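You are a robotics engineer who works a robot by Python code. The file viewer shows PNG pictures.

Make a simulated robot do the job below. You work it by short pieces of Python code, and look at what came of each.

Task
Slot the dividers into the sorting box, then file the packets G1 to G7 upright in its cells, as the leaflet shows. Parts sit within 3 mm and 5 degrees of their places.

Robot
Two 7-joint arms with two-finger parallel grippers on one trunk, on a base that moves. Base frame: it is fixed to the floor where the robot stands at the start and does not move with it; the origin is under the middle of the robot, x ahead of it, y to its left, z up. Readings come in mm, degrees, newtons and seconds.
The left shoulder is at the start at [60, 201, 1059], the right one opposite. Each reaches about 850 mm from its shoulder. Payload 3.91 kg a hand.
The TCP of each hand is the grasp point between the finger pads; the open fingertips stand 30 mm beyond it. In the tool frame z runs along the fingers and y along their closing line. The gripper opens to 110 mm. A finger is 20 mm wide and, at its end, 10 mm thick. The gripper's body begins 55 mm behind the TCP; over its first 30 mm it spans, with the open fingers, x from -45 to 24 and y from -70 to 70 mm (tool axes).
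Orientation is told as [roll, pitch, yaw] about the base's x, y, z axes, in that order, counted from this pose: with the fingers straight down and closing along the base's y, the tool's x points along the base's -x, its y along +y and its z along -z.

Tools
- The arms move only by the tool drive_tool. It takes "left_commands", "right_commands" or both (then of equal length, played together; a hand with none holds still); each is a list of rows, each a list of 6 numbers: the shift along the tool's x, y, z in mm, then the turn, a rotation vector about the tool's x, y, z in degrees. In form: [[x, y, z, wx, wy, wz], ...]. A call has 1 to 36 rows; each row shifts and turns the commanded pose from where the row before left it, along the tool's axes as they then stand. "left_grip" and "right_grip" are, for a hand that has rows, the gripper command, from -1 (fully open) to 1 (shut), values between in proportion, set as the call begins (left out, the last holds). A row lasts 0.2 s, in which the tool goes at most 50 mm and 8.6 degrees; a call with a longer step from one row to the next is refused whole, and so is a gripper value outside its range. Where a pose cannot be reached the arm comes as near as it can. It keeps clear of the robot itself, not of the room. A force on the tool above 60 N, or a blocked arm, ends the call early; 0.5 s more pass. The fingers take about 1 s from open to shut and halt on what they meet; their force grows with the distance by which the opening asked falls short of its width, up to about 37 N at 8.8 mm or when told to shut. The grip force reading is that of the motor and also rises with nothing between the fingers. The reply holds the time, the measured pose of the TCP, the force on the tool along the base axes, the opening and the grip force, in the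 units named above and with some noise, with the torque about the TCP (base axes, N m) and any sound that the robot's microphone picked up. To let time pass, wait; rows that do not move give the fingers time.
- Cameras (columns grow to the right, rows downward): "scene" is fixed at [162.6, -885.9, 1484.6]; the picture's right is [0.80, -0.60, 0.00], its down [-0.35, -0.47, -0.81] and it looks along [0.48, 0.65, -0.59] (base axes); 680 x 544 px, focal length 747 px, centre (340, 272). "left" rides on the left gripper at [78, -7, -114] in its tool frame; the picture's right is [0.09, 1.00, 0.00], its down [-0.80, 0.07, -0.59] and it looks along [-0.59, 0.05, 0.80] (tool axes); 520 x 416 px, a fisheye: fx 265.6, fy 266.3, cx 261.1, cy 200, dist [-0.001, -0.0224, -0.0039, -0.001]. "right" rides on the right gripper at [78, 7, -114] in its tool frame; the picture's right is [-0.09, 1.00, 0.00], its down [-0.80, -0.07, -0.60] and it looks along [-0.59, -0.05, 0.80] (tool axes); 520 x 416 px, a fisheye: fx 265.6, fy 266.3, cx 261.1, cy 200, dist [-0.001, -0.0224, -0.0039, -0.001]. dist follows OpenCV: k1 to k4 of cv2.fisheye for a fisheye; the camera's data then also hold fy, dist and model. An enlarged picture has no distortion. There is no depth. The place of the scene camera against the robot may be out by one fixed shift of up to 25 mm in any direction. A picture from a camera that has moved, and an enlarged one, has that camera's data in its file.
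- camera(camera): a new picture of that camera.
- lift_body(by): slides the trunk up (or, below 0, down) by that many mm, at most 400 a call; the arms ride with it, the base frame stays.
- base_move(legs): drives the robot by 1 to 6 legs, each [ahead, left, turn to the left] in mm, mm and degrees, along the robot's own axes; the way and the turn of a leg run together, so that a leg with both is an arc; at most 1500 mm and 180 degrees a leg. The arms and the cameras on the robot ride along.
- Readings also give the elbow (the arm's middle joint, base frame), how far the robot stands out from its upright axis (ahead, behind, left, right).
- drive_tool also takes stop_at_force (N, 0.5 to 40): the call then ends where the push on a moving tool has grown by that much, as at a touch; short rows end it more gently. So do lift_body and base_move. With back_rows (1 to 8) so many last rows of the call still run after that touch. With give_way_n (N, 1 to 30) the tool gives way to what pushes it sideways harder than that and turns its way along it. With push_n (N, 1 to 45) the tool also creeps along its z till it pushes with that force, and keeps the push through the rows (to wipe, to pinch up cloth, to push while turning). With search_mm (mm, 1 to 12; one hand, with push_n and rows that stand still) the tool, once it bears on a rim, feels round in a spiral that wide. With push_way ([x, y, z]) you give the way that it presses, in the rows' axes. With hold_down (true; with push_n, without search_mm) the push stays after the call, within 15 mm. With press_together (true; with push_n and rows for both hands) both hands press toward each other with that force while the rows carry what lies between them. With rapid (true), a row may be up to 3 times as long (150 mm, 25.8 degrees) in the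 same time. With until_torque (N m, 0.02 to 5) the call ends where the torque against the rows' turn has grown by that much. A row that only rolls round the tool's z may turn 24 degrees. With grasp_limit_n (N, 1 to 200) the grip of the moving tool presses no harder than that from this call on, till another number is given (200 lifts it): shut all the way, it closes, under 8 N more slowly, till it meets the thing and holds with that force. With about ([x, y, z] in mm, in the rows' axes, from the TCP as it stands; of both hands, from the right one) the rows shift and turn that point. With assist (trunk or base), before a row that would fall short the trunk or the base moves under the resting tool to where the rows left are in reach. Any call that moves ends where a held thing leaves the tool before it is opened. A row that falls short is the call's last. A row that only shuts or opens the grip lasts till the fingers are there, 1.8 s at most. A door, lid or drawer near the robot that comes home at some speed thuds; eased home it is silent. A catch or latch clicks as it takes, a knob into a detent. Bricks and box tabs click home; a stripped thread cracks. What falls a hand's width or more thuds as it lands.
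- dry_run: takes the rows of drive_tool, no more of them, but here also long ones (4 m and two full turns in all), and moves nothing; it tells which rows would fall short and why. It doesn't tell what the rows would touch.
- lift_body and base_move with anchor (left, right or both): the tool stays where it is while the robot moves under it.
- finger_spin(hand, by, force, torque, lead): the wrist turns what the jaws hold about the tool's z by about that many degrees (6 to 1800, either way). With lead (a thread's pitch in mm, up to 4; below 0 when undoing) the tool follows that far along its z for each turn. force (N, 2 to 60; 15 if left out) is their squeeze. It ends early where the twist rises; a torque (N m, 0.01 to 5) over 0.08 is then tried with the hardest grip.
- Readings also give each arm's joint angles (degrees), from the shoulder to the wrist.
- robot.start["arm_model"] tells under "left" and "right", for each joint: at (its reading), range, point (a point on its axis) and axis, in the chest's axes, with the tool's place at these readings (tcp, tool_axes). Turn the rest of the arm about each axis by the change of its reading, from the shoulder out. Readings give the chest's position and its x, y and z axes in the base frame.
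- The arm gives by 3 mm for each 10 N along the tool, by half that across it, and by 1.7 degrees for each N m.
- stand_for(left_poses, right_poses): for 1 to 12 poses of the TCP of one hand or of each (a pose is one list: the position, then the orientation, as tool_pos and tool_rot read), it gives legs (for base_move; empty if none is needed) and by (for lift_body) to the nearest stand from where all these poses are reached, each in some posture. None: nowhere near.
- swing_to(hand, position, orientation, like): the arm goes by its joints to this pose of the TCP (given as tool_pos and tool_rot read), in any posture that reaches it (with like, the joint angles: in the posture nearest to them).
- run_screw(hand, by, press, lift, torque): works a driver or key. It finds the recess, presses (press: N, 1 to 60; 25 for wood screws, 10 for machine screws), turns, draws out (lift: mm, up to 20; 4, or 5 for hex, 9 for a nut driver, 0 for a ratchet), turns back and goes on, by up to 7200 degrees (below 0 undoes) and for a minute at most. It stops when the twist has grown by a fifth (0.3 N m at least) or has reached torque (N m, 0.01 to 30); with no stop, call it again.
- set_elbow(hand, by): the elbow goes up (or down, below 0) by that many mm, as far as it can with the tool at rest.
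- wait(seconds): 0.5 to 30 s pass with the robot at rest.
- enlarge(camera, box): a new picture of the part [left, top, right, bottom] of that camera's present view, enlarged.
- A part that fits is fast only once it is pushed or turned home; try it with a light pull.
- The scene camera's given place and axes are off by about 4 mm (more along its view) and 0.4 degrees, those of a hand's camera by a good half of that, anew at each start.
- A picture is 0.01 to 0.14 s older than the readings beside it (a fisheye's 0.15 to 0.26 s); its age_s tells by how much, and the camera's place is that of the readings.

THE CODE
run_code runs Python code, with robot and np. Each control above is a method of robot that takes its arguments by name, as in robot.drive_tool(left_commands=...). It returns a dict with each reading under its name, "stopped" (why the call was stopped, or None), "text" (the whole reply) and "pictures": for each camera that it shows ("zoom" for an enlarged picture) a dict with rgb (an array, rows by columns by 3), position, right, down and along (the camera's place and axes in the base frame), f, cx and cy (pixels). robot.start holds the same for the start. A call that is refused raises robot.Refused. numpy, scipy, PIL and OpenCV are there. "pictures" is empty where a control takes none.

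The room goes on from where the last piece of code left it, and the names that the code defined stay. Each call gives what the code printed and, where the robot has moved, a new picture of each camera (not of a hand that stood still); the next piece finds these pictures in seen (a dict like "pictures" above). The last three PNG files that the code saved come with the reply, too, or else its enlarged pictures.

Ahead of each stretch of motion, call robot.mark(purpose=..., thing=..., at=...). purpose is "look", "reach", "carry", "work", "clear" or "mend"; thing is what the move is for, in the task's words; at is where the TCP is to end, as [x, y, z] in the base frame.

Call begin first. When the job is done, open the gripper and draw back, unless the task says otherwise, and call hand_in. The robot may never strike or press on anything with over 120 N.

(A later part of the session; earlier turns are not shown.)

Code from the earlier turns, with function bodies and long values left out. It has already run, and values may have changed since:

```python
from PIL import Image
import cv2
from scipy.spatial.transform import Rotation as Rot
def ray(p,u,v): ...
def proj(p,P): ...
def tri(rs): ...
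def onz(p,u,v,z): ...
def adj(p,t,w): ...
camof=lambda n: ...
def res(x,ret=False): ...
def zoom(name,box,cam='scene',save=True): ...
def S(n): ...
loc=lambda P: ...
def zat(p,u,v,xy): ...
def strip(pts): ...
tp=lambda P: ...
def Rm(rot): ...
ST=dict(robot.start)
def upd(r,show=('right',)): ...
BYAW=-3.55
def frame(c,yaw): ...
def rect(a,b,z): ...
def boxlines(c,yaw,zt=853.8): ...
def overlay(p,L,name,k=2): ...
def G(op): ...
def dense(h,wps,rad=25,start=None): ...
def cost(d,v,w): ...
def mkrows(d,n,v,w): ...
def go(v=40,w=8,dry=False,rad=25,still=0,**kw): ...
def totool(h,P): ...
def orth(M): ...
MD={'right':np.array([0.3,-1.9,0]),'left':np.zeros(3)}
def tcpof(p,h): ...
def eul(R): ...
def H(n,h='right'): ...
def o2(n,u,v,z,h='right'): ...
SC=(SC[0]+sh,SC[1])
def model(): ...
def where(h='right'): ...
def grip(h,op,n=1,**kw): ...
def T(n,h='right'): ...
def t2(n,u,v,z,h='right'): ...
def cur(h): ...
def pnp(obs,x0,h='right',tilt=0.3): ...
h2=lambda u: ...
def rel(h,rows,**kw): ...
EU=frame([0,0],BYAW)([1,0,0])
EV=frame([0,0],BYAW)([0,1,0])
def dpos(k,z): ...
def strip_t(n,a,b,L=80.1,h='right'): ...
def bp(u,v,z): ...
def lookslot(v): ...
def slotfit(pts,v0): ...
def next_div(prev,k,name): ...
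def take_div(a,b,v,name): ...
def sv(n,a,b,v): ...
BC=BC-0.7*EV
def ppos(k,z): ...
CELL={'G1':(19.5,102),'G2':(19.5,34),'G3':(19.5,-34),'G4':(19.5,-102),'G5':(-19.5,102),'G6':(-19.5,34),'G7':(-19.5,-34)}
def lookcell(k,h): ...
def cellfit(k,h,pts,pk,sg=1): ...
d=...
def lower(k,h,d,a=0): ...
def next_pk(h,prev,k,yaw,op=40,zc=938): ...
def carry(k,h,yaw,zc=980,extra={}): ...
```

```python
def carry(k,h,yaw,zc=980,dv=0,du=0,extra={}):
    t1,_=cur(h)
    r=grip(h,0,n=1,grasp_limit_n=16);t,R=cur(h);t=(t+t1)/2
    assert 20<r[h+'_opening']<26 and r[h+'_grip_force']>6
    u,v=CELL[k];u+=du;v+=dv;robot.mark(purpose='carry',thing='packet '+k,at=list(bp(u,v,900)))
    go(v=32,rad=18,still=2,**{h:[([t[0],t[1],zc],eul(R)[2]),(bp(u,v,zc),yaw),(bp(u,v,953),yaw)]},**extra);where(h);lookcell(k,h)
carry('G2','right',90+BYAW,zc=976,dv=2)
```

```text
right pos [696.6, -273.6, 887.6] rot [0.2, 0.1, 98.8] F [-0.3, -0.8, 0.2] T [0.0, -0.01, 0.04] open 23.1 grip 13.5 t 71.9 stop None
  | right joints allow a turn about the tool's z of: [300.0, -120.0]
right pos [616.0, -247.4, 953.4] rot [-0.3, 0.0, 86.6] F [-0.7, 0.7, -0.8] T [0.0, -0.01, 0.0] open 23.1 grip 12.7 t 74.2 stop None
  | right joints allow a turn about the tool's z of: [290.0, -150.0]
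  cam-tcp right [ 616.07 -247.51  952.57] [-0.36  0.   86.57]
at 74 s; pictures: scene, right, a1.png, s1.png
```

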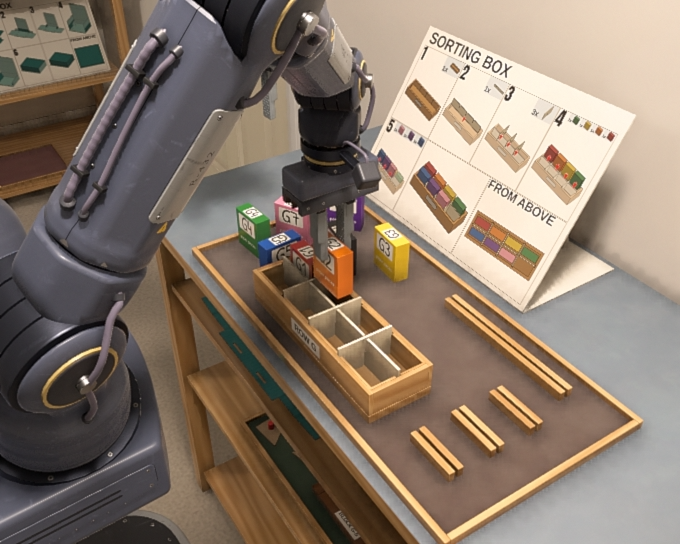

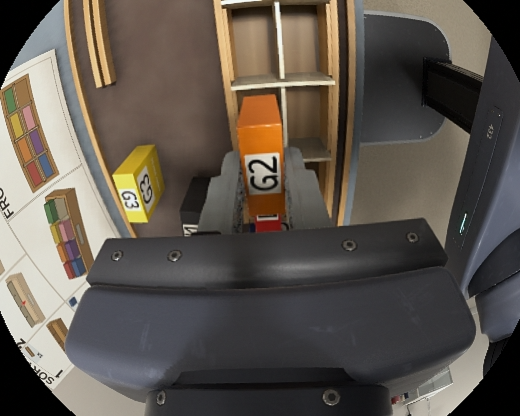

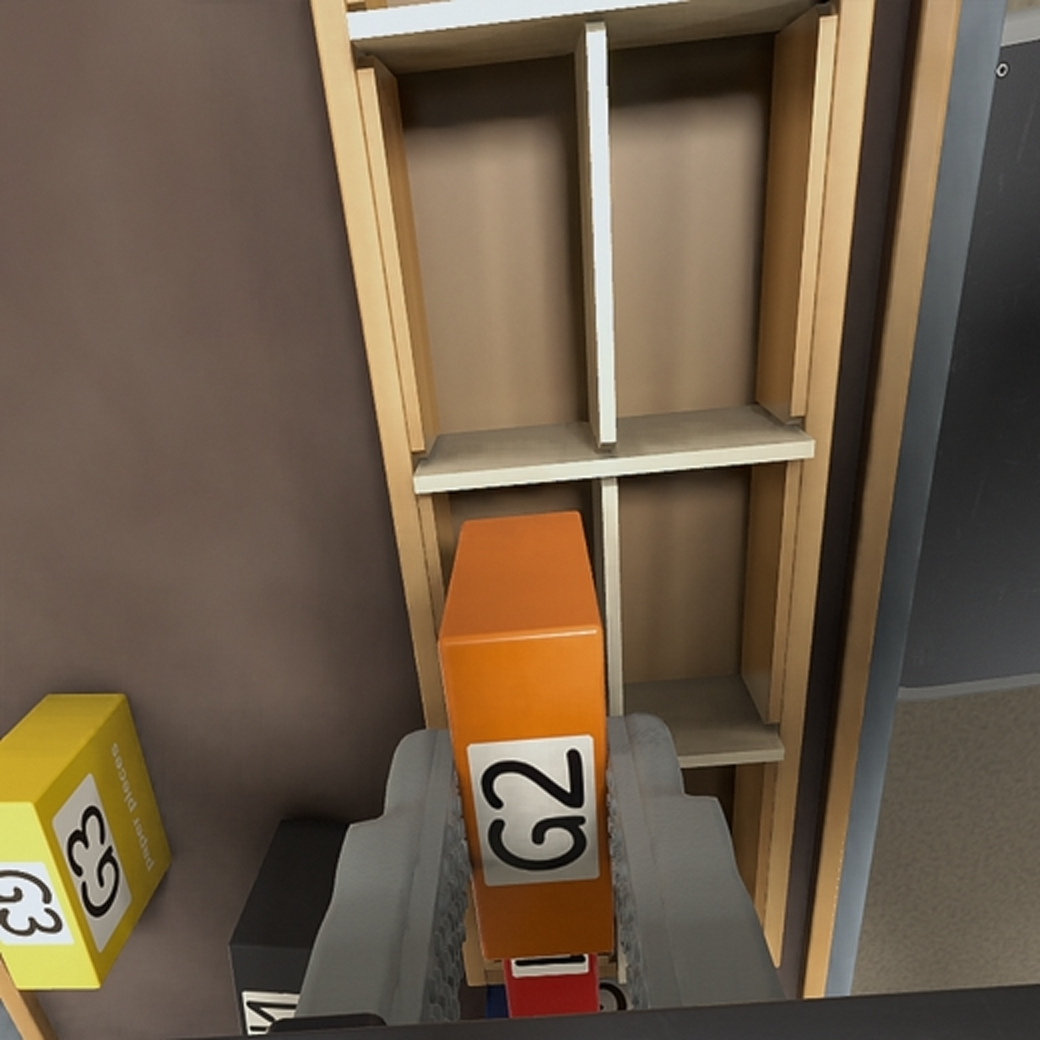

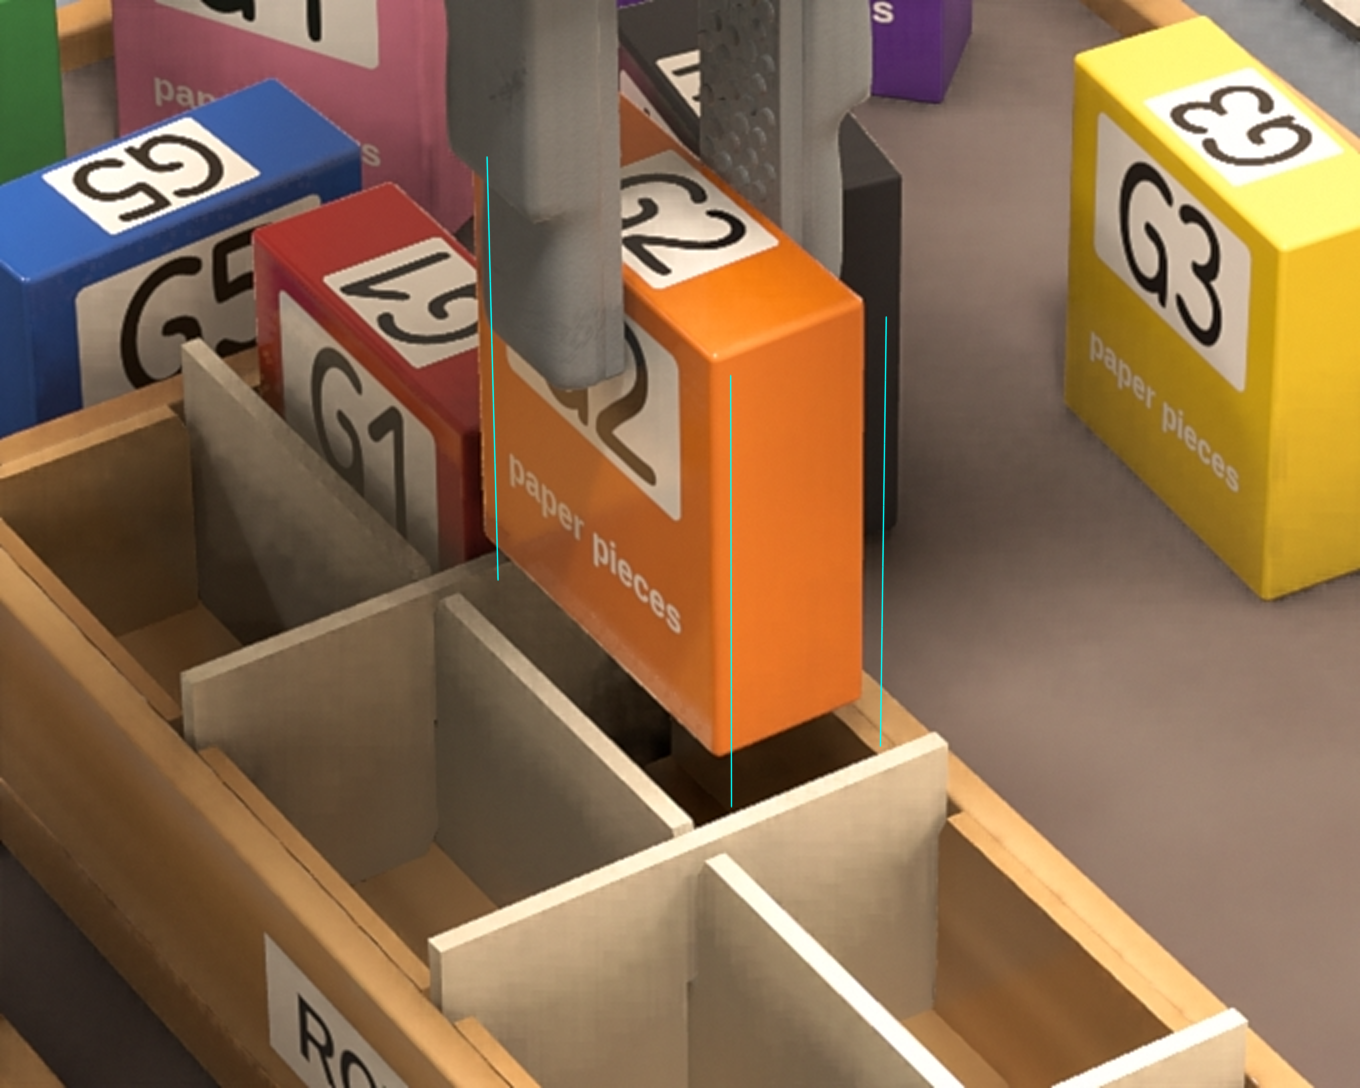

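```python
d,a=cellfit('G2','right',[(767,721,-37.7,63.9,0),(425,449,37.7,-4.1,0),(791,416,-37.7,-4.1,0),(375,68,37.7,-63.9,0),(819,17,-37.7,-63.9,0),(608,443,0,-4.1,10.3),(596,30,0,-63.9,10.3)],[(440,645),(602,631),(613,950),(483,959),(462,520),(580,510)])
assert abs(d[0])<4 and abs(d[1])<4
lower('G2','right',d)
```

```text
pose [ 2.53 -1.33 99.04 -0.04 -0.06  0.25] res [ 0.29 -0.29 -0.55 -0.11 -0.85 -0.67 -2.35 -0.9   0.99 -0.3   1.02 -0.93  1.32  2.67 -0.39 -0.58]
box centre [ 596.31 -282.89  853.54]
pose [-0.06 -0.07 16.43  0.22  0.61  0.46] res [ 0.71 -0.93 -0.88  0.36 -1.39  1.1   1.85  0.23  1.1  -0.42 -1.35 -0.26  0.17  0.46]
corr [ 2.06 -1.07 52.61] yaw -0.20971956783166806
right pos [617.5, -250.8, 900.6] rot [-0.3, 0.0, 86.6] F [0.6, 0.1, 0.1] T [0.0, -0.01, 0.0] open 23.1 grip 13.0 t 77.6 stop stopped in row 15 (right hand): the force on the tool changed by as much as was asked; the commanded pose now lies on the row's line, as far along as the tool got
  | right joints allow a turn about the tool's z of: [290.0, -150.0]
  | stopped in row 15 (right hand): the force on the tool changed by as much as was asked; the commanded pose now lies on the row's line, as far along as the tool got
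  cam-tcp right [ 616.92 -250.47  900.73] [-0.31  0.03 86.52]
at 78 s; pictures: scene, right, s1.png
```

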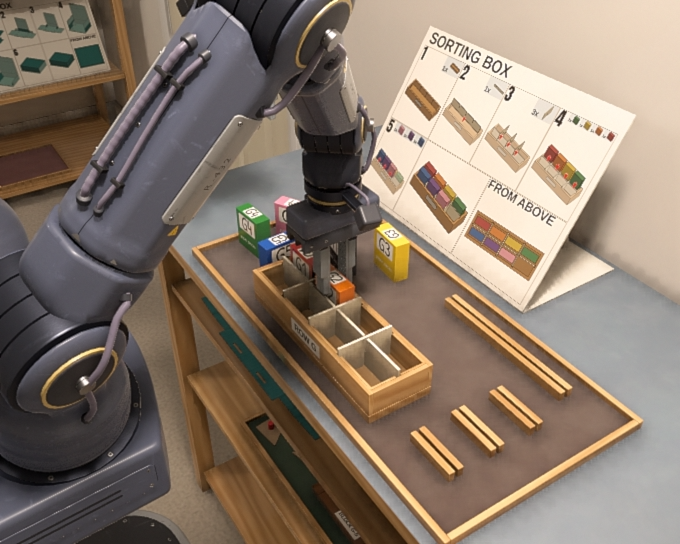

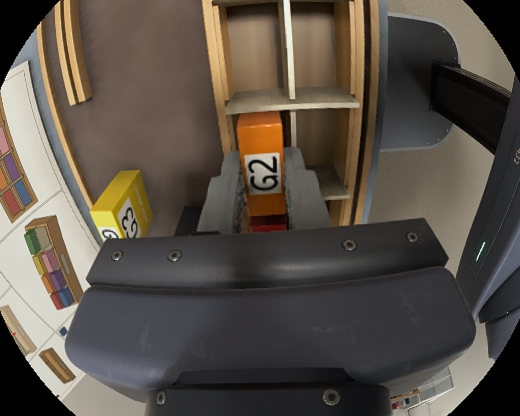

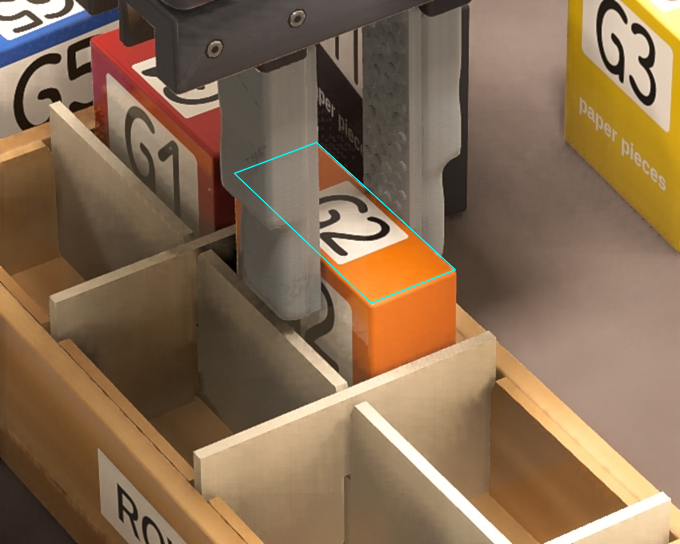

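```python
OFF=np.array([1.4,0.6,0]);BA=np.array([595.4,-282.8,0])
next_pk('right','G2','G3',82.4);Image.open('a1.png').save('a0.png')
carry('G3','right',90+BYAW,zc=980)
```

```text
right pos [617.0, -249.0, 899.6] rot [-0.2, 0.2, 86.4] F [-0.7, -0.9, -0.8] T [-0.03, 0.0, -0.01] open 40.1 grip 0.0 t 78.4 stop None
  | right joints allow a turn about the tool's z of: [290.0, -150.0]
right pos [756.5, -198.1, 886.1] rot [0.1, -0.2, 82.4] F [0.0, 0.4, 0.0] T [0.02, -0.01, 0.01] open 40.1 grip 0.1 t 80.6 stop None
  | right joints allow a turn about the tool's z of: [260.0, -130.0]
  cam-tcp right [ 756.49 -198.42  886.49] [ 0.16 -0.25 82.45]
right pos [757.0, -199.7, 886.1] rot [0.3, -0.1, 82.4] F [-1.1, -0.3, 0.1] T [-0.01, -0.02, -0.02] open 23.0 grip 13.2 t 82.5 stop None
  | right joints allow a turn about the tool's z of: [260.0, -130.0]
right pos [612.3, -318.9, 951.1] rot [-0.2, -0.1, 86.3] F [0.4, 0.7, 0.0] T [0.01, 0.02, -0.01] open 23.0 grip 12.8 t 85.2 stop None
  | right joints allow a turn about the tool's z of: [310.0, -130.0]
  cam-tcp right [ 612.48 -318.61  951.5 ] [-0.18 -0.16 86.3 ]
at 85 s; pictures: scene, right, a0.png, a1.png, s1.png
```

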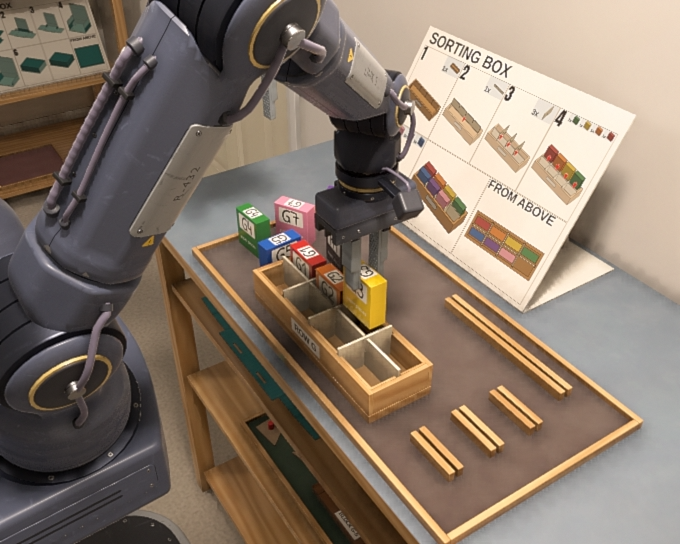

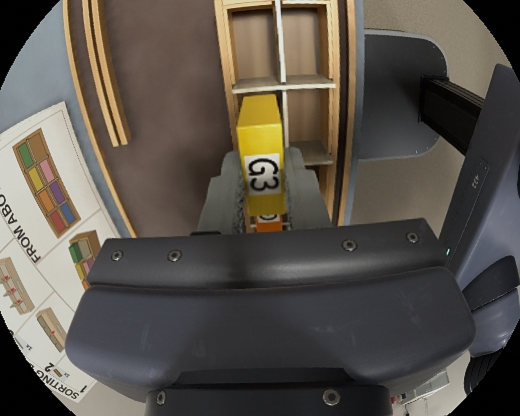

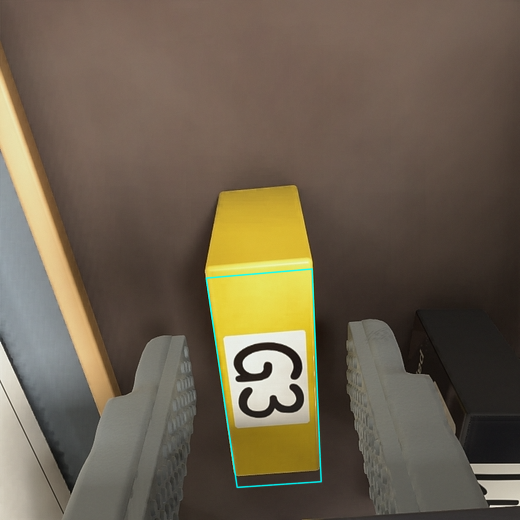

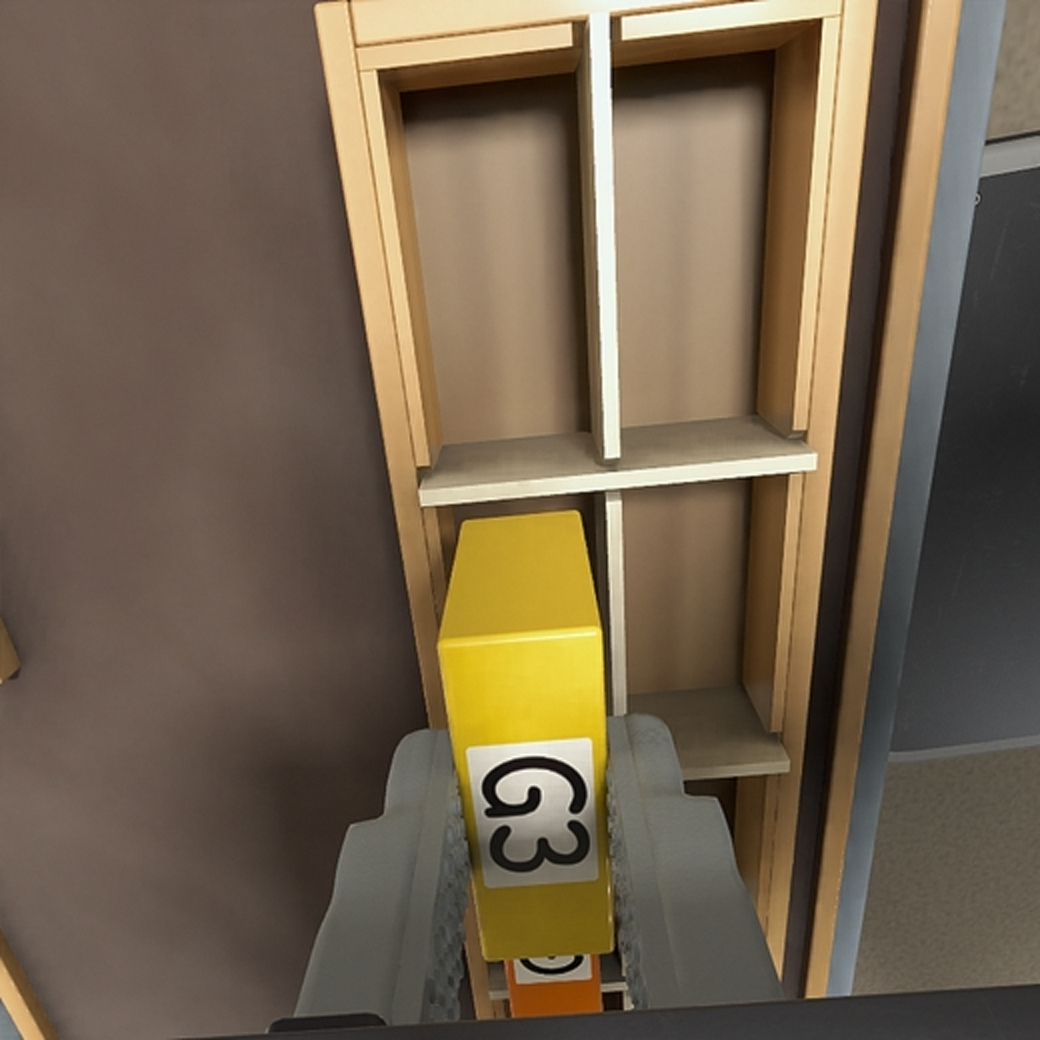

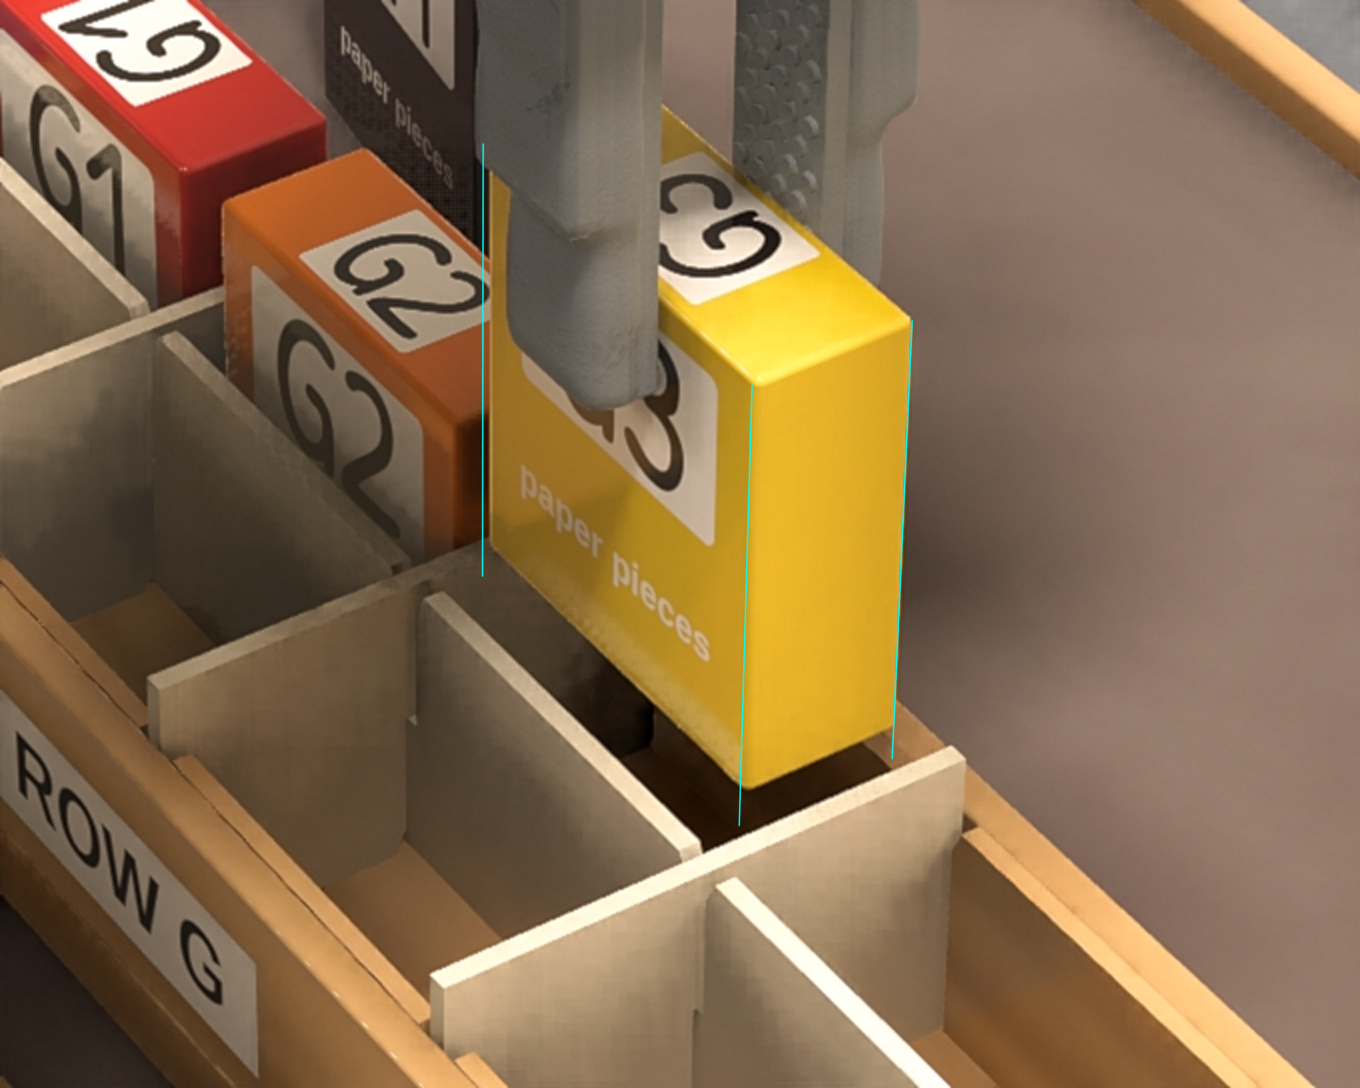

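```python
d,a=cellfit('G3','right',[(771,731,-37.7,-4.1,0),(430,464,37.7,-72.1,0),(794,431,-37.7,-72.1,0),(377,69,37.7,-134.6,0),(822,17,-37.7,-134.6,0),(612,458,0,-72.1,10.3),(314,3,46.6,-143.6,0)],[(439,645),(602,631),(613,950),(483,960),(461,520),(580,509)])
assert abs(d[0])<4 and abs(d[1])<4
lower('G3','right',d)
zoom('c1',[140,115,220,195],'left',False);zoom('c2',[310,130,390,210],'left',False)
FL=[[[-10,s_*55.5,30],[10,s_*55.5,30],[10,s_*55.5,0]] for s_ in(-1,1)]
overlay(T('c1','left'),FL,'c1');overlay(T('c2','left'),FL,'c2')
```

```text
pose [-0.46 -0.48 99.05 -0.03 -0.04  0.09] res [-0.7  -0.23  0.14  0.26 -1.29 -0.8  -0.62  0.26  1.5   0.3   1.29 -0.2  -0.56  0.21 -0.26 -0.4 ]
box centre [ 595.97 -282.79  852.46]
pose [ 0.1  -0.09 16.04  0.25  0.66  0.38] res [ 0.94 -0.8  -1.16  0.2  -1.16  1.59  1.81 -0.09  1.4  -0.89 -1.77  0.07  0.19  0.49]
corr [-1.13 -0.18 53.01] yaw -0.2866091783499908
right pos [612.7, -317.2, 900.4] rot [-0.2, -0.1, 86.3] F [0.2, 1.1, -1.3] T [0.01, 0.01, -0.02] open 23.0 grip 13.6 t 88.6 stop stopped in row 15 (right hand): the force on the tool changed by as much as was asked; the commanded pose now lies on the row's line, as far along as the tool got
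  | right joints allow a turn about the tool's z of: [310.0, -140.0]
  | stopped in row 15 (right hand): the force on the tool changed by as much as was asked; the commanded pose now lies on the row's line, as far along as the tool got
  cam-tcp right [ 613.19 -317.35  900.85] [-0.16 -0.16 86.33]
at 89 s; pictures: scene, right, s1.png, c1.png, c2.png
```

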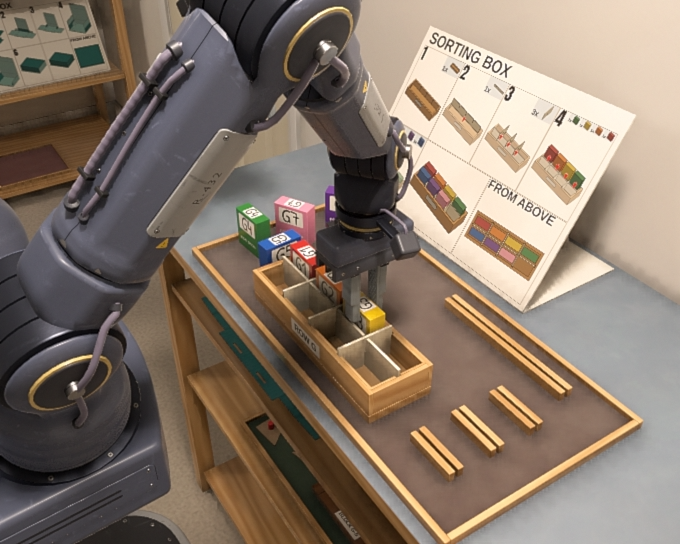

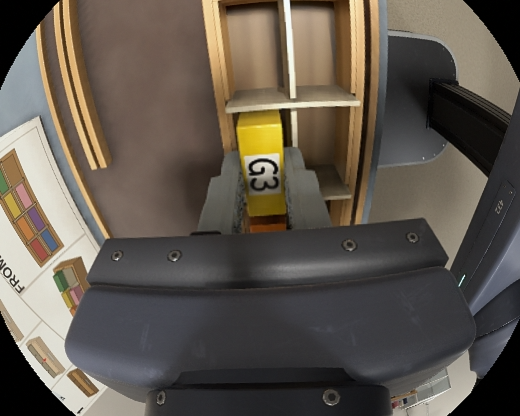

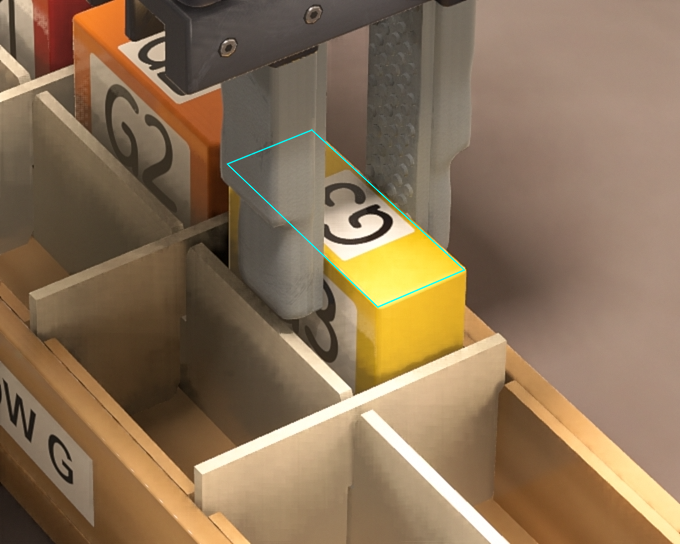

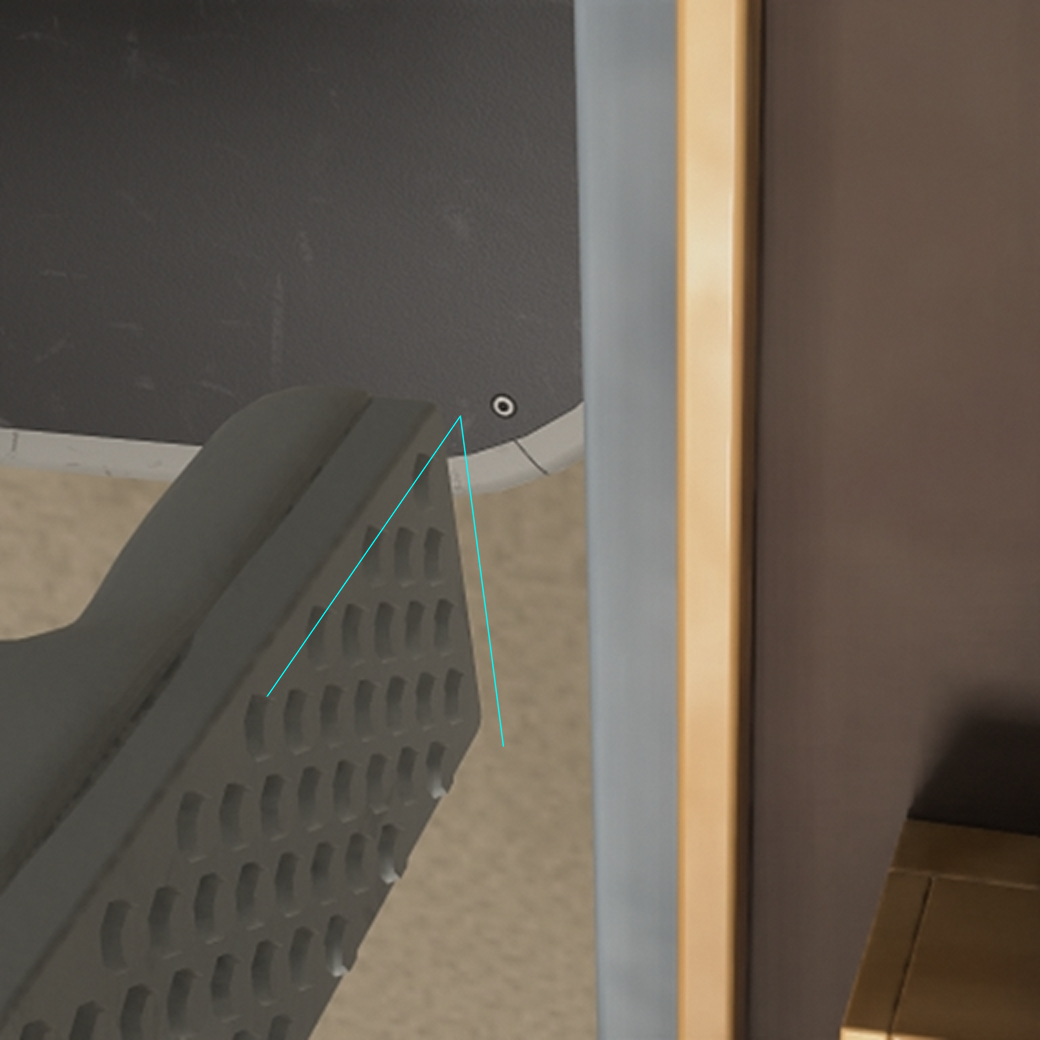

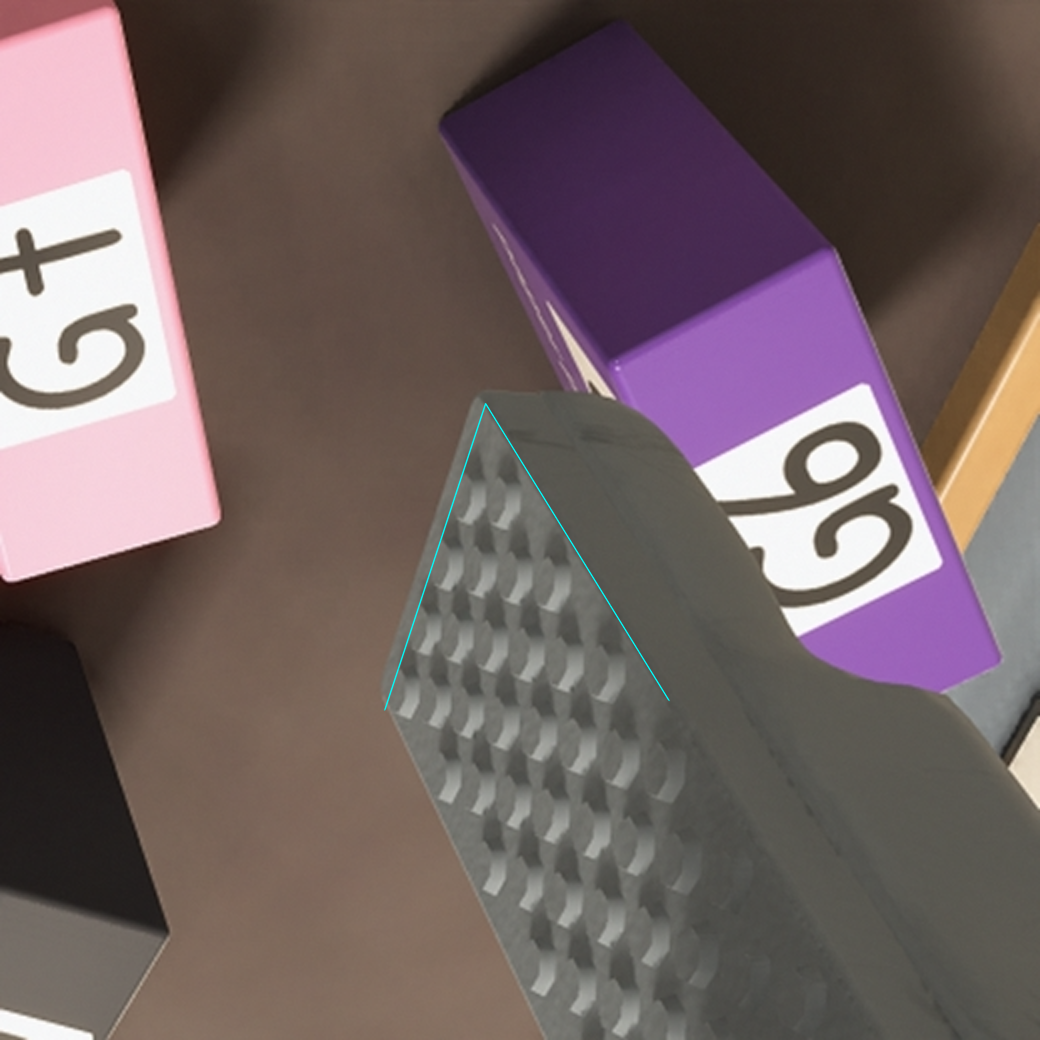

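```python
MD['left']=np.array([-0.9,0.55,0])
sc=adj(seen['scene'],*SC);print(ST['right_elbow'],ST['chest position'])
shd=np.array([239,-347,1059.]);ims=[]
for P in([640,-650,1000],[600,-640,1000],[640,-620,1050],[560,-620,980]):
    W=np.array(P,float)+[0,0,205];d_=W-shd;L=np.linalg.norm(d_);d_/=L;a_=(338**2-312**2+L*L)/2/L;up=np.array([0,0,1])-d_*d_[2];up/=np.linalg.norm(up);E=shd+a_*d_+np.sqrt(338**2-a_**2)*up
    im=np.ascontiguousarray(robot.start['pictures']['scene']['rgb']).copy()
    for A_,B_ in((shd,E),(E,W),(W,np.array(P)+[0,0,80])):
        for q in np.linspace(A_,B_,14):
            uv=proj(sc,q)[0];cv2.circle(im,tuple(int(x) for x in uv),int(747*48/((q-sc['position'])@sc['along'])),(0,255,255),1)
    ims.append(im)
Image.fromarray(np.vstack([np.hstack(ims[:2]),np.hstack(ims[2:])])).save('occ.png')
```

```text
[426.0, -447.3, 1322.0] [180.4, -147.9, 1059.6]
at 89 s; pictures: occ.png
```

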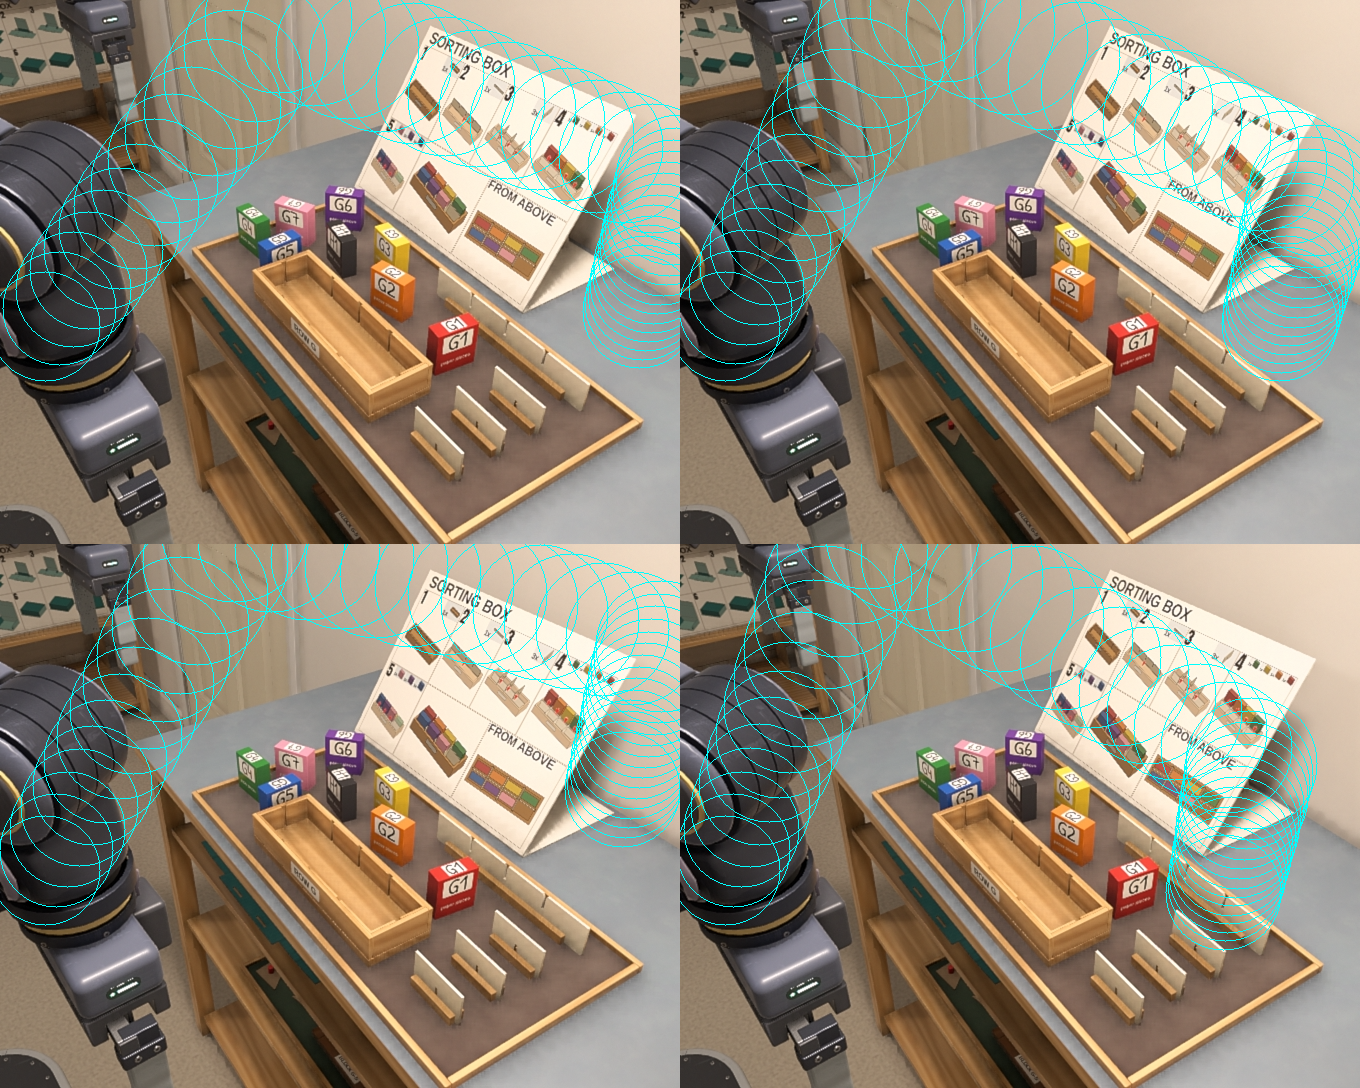

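```python
robot.mark(purpose='clear',thing='packet G3',at=[590,-650,1020]);grip('right',40)
t,R=cur('right');OFF=np.array([1.4,0.2,0])
robot.mark(purpose='reach',thing='packet G4',at=list(ppos('G4',886)))
go(right=[([t[0],t[1],950],86.4),([590,-650,1020],86.4)],left=[(ppos('G4',925),-89.4),(ppos('G4',886),-89.4)],left_grip=G(40),v=38,rad=20,still=2);where('left')
zoom('a1',[170,40,350,230],'left',False);overlay(T('a1','left'),[rect(29.75,11.5,15.5)],'a1',1)
```

```text
right pos [613.7, -317.5, 898.7] rot [-0.1, -0.1, 86.3] F [0.0, 0.2, 0.2] T [0.03, -0.03, -0.05] open 39.8 grip 0.1 t 89.4 stop None
  | right joints allow a turn about the tool's z of: [310.0, -140.0]
left pos [623.1, -28.4, 884.7] rot [-0.2, 0.0, -89.2] F [-0.5, 0.3, -0.1] T [-0.02, 0.0, 0.01] open 40.6 grip 0.2 t 92.9 stop None
right pos [589.9, -651.1, 1020.9] rot [0.1, 0.2, 86.5] F [0.7, 0.1, -0.2] T [-0.01, -0.01, 0.03] open 39.8 grip 0.1 t 92.9 stop None
  | left joints allow a turn about the tool's z of: [140.0, -300.0]
  | right joints allow a turn about the tool's z of: [340.0, -60.0]
  cam-tcp left [622.81 -28.71 885.06] [ -0.18   0.02 -89.22]
at 93 s; pictures: scene, right, left, a1.png
```

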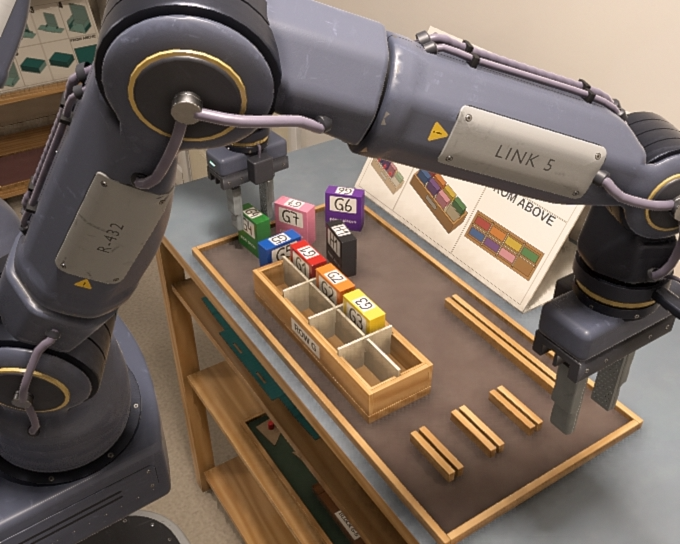

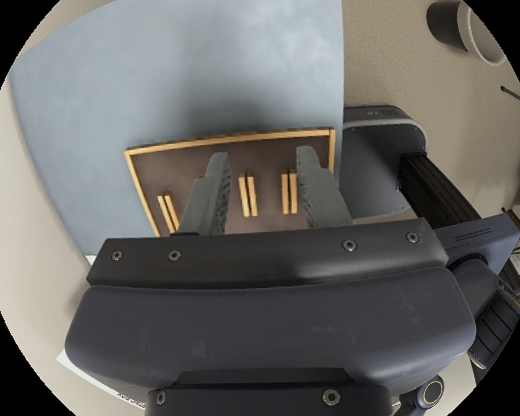

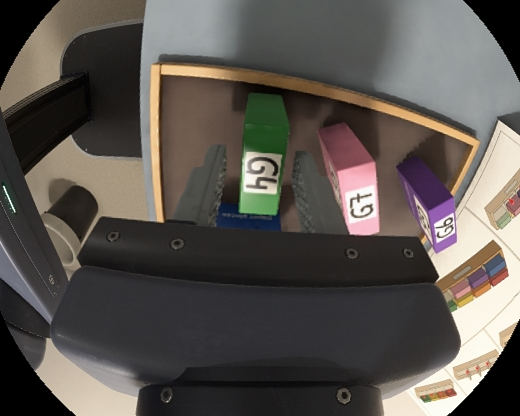

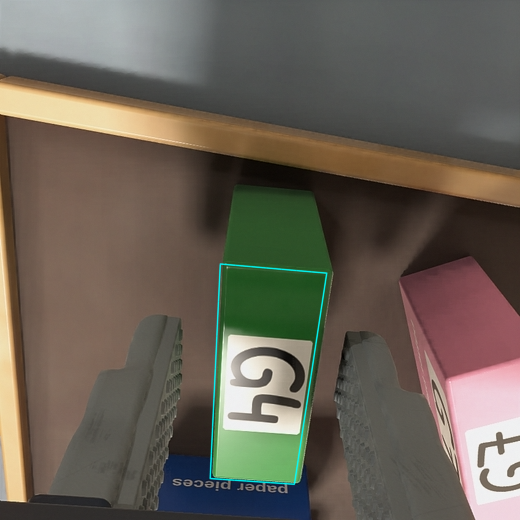

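```python
t,R=cur('left');D=dense('left',[([t[0],t[1],992],-89.4),(bp(19.5,-102,992),-90+BYAW),(bp(19.5,-102,900),-90+BYAW)],18)
r=robot.dry_run(left_commands=mkrows(D,22,32,8));print(r['text'])
if 'every row is in reach' in r['text']:carry('G4','left',-90+BYAW,zc=992)
```

```text
every row is in reach
left pos [622.6, -28.0, 885.5] rot [-0.2, 0.1, -89.2] F [0.4, -0.2, -0.9] T [0.01, -0.01, 0.01] open 23.0 grip 14.0 t 94.4 stop None
  | left joints allow a turn about the tool's z of: [140.0, -300.0]
left pos [607.6, -386.3, 952.3] rot [0.4, -0.1, -93.7] F [-0.2, 0.5, -0.1] T [-0.02, -0.01, 0.0] open 22.6 grip 13.3 t 98.9 stop None
  | left joints allow a turn about the tool's z of: [150.0, -230.0]
  cam-tcp left [ 606.97 -386.16  952.72] [  0.39  -0.12 -93.71]
at 99 s; pictures: scene, left, a1.png, s1.png
```

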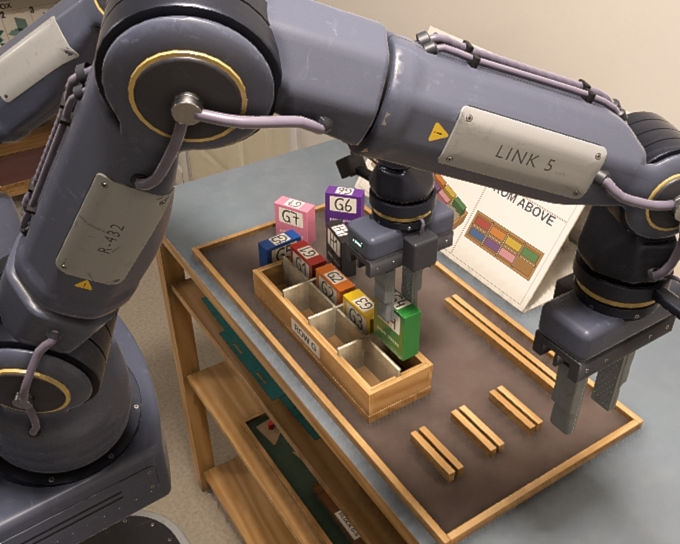

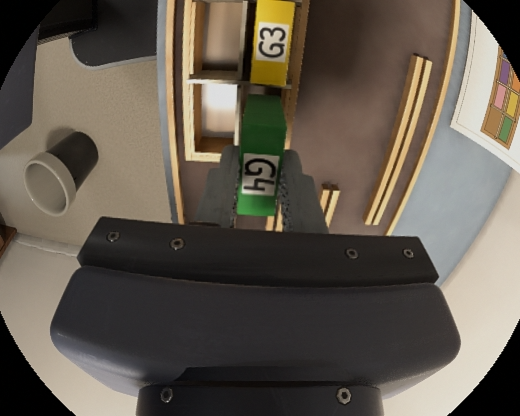

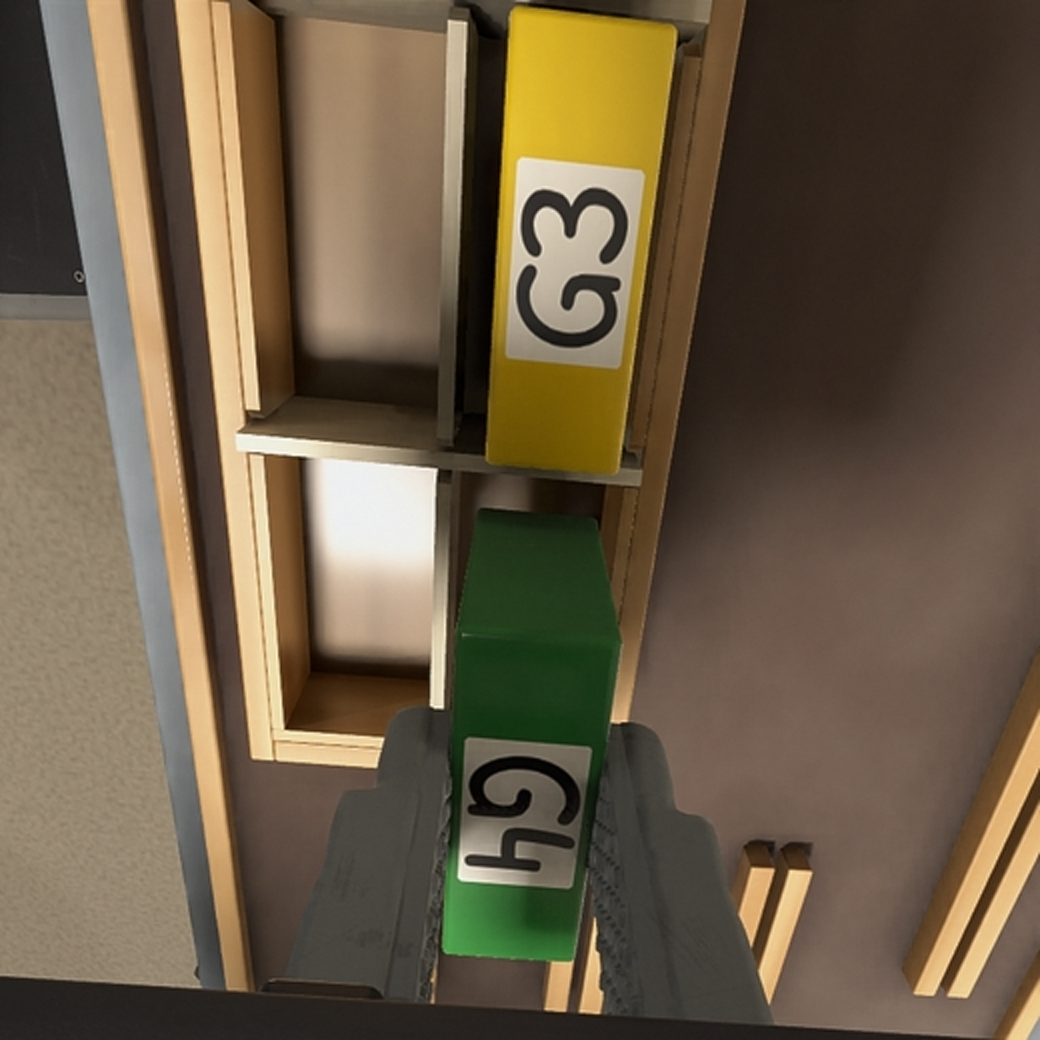

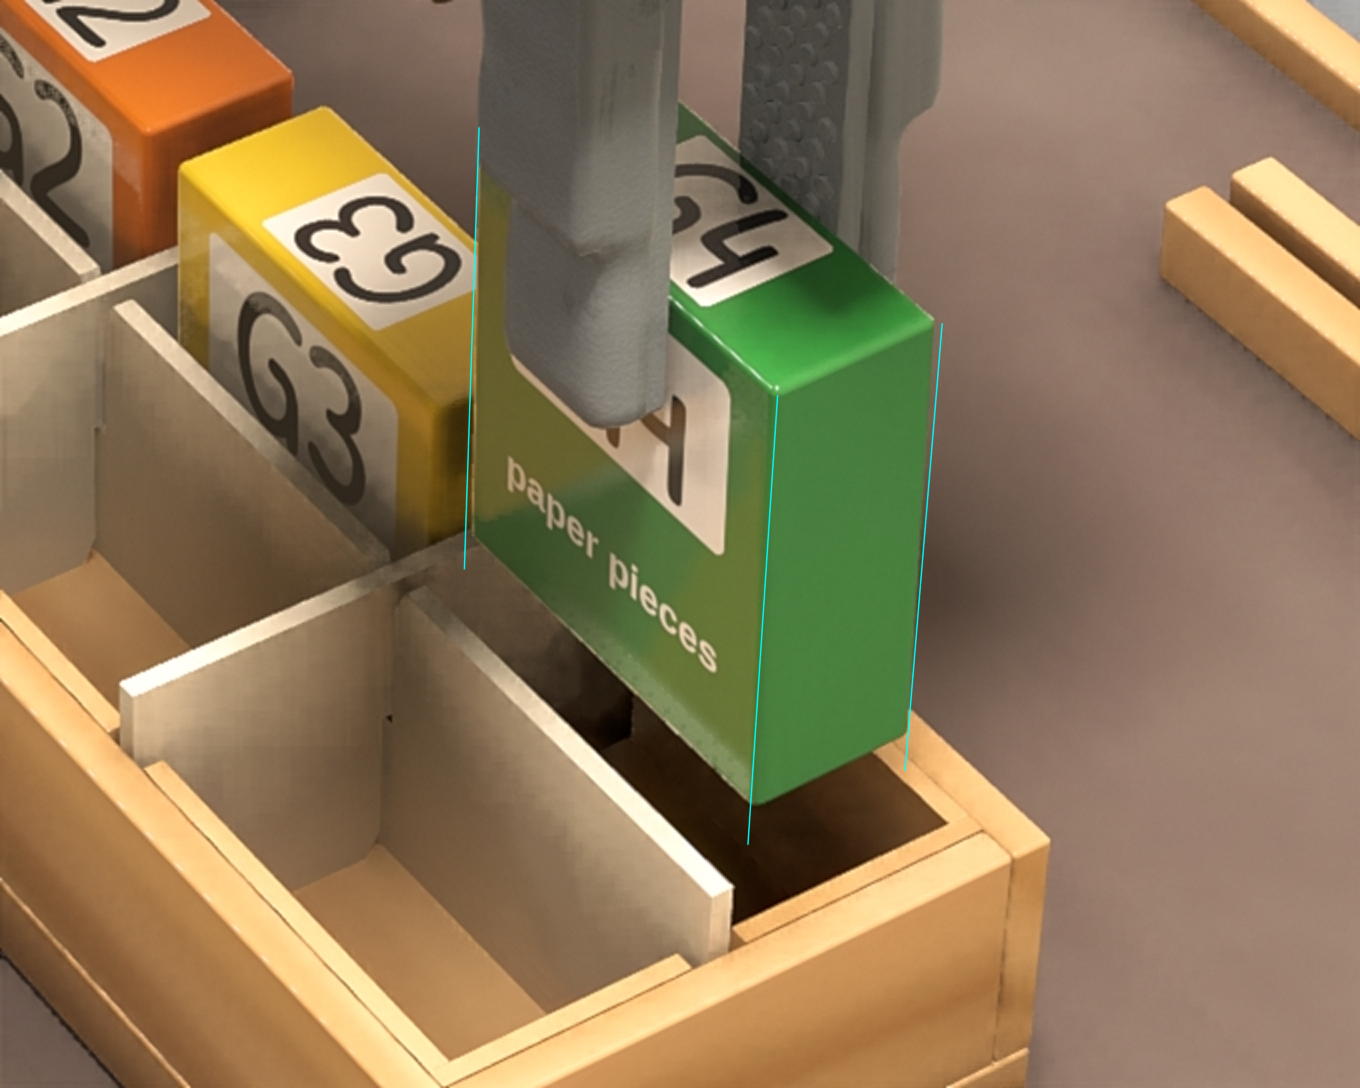

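```python
d,a=cellfit('G4','left',[(251,759,-46.6,-143.6,0),(284,729,-37.7,-134.6,0),(259,410,-37.7,-63.9,0),(229,3,-37.7,-4.1,0),(446,439,0,-63.9,10.3),(457,21,0,-4.1,10.3),(684,56,37.7,-4.1,0),(631,448,37.7,-63.9,0)],[(457,631),(620,645),(572,962),(443,952),(479,508),(597,518)],-1)
assert abs(d[0])<2.5 and abs(d[1])<2.5
lower('G4','left',d)
```

```text
pose [ 2.44  0.27 96.65  0.    0.08 -0.09] res [-0.53  0.83 -0.21  1.02  1.07  0.47  0.88  0.6  -2.25 -0.81 -0.38 -0.58  1.16  0.89 -0.14 -2.23  0.02  0.81]
box centre [ 594.89 -280.97  856.07]
pose [-0.65 -0.32 15.04 -0.43  0.78 -0.1 ] res [ 0.42 -0.18 -0.49 -0.12 -0.62 -0.11  0.66  0.79  0.79 -0.57 -0.74  0.24 -0.32  0.59]
corr [ 2.41  0.21 51.61] yaw 0.01686047858271232
left pos [607.1, -383.9, 900.3] rot [0.4, -0.1, -93.8] F [1.4, -1.3, 1.0] T [-0.02, -0.04, -0.02] open 22.6 grip 13.4 t 102.2 stop None
  | left joints allow a turn about the tool's z of: [150.0, -230.0]
  cam-tcp left [ 607.12 -383.44  899.66] [  0.38  -0.19 -93.78]
at 102 s; pictures: scene, left, s1.png
```

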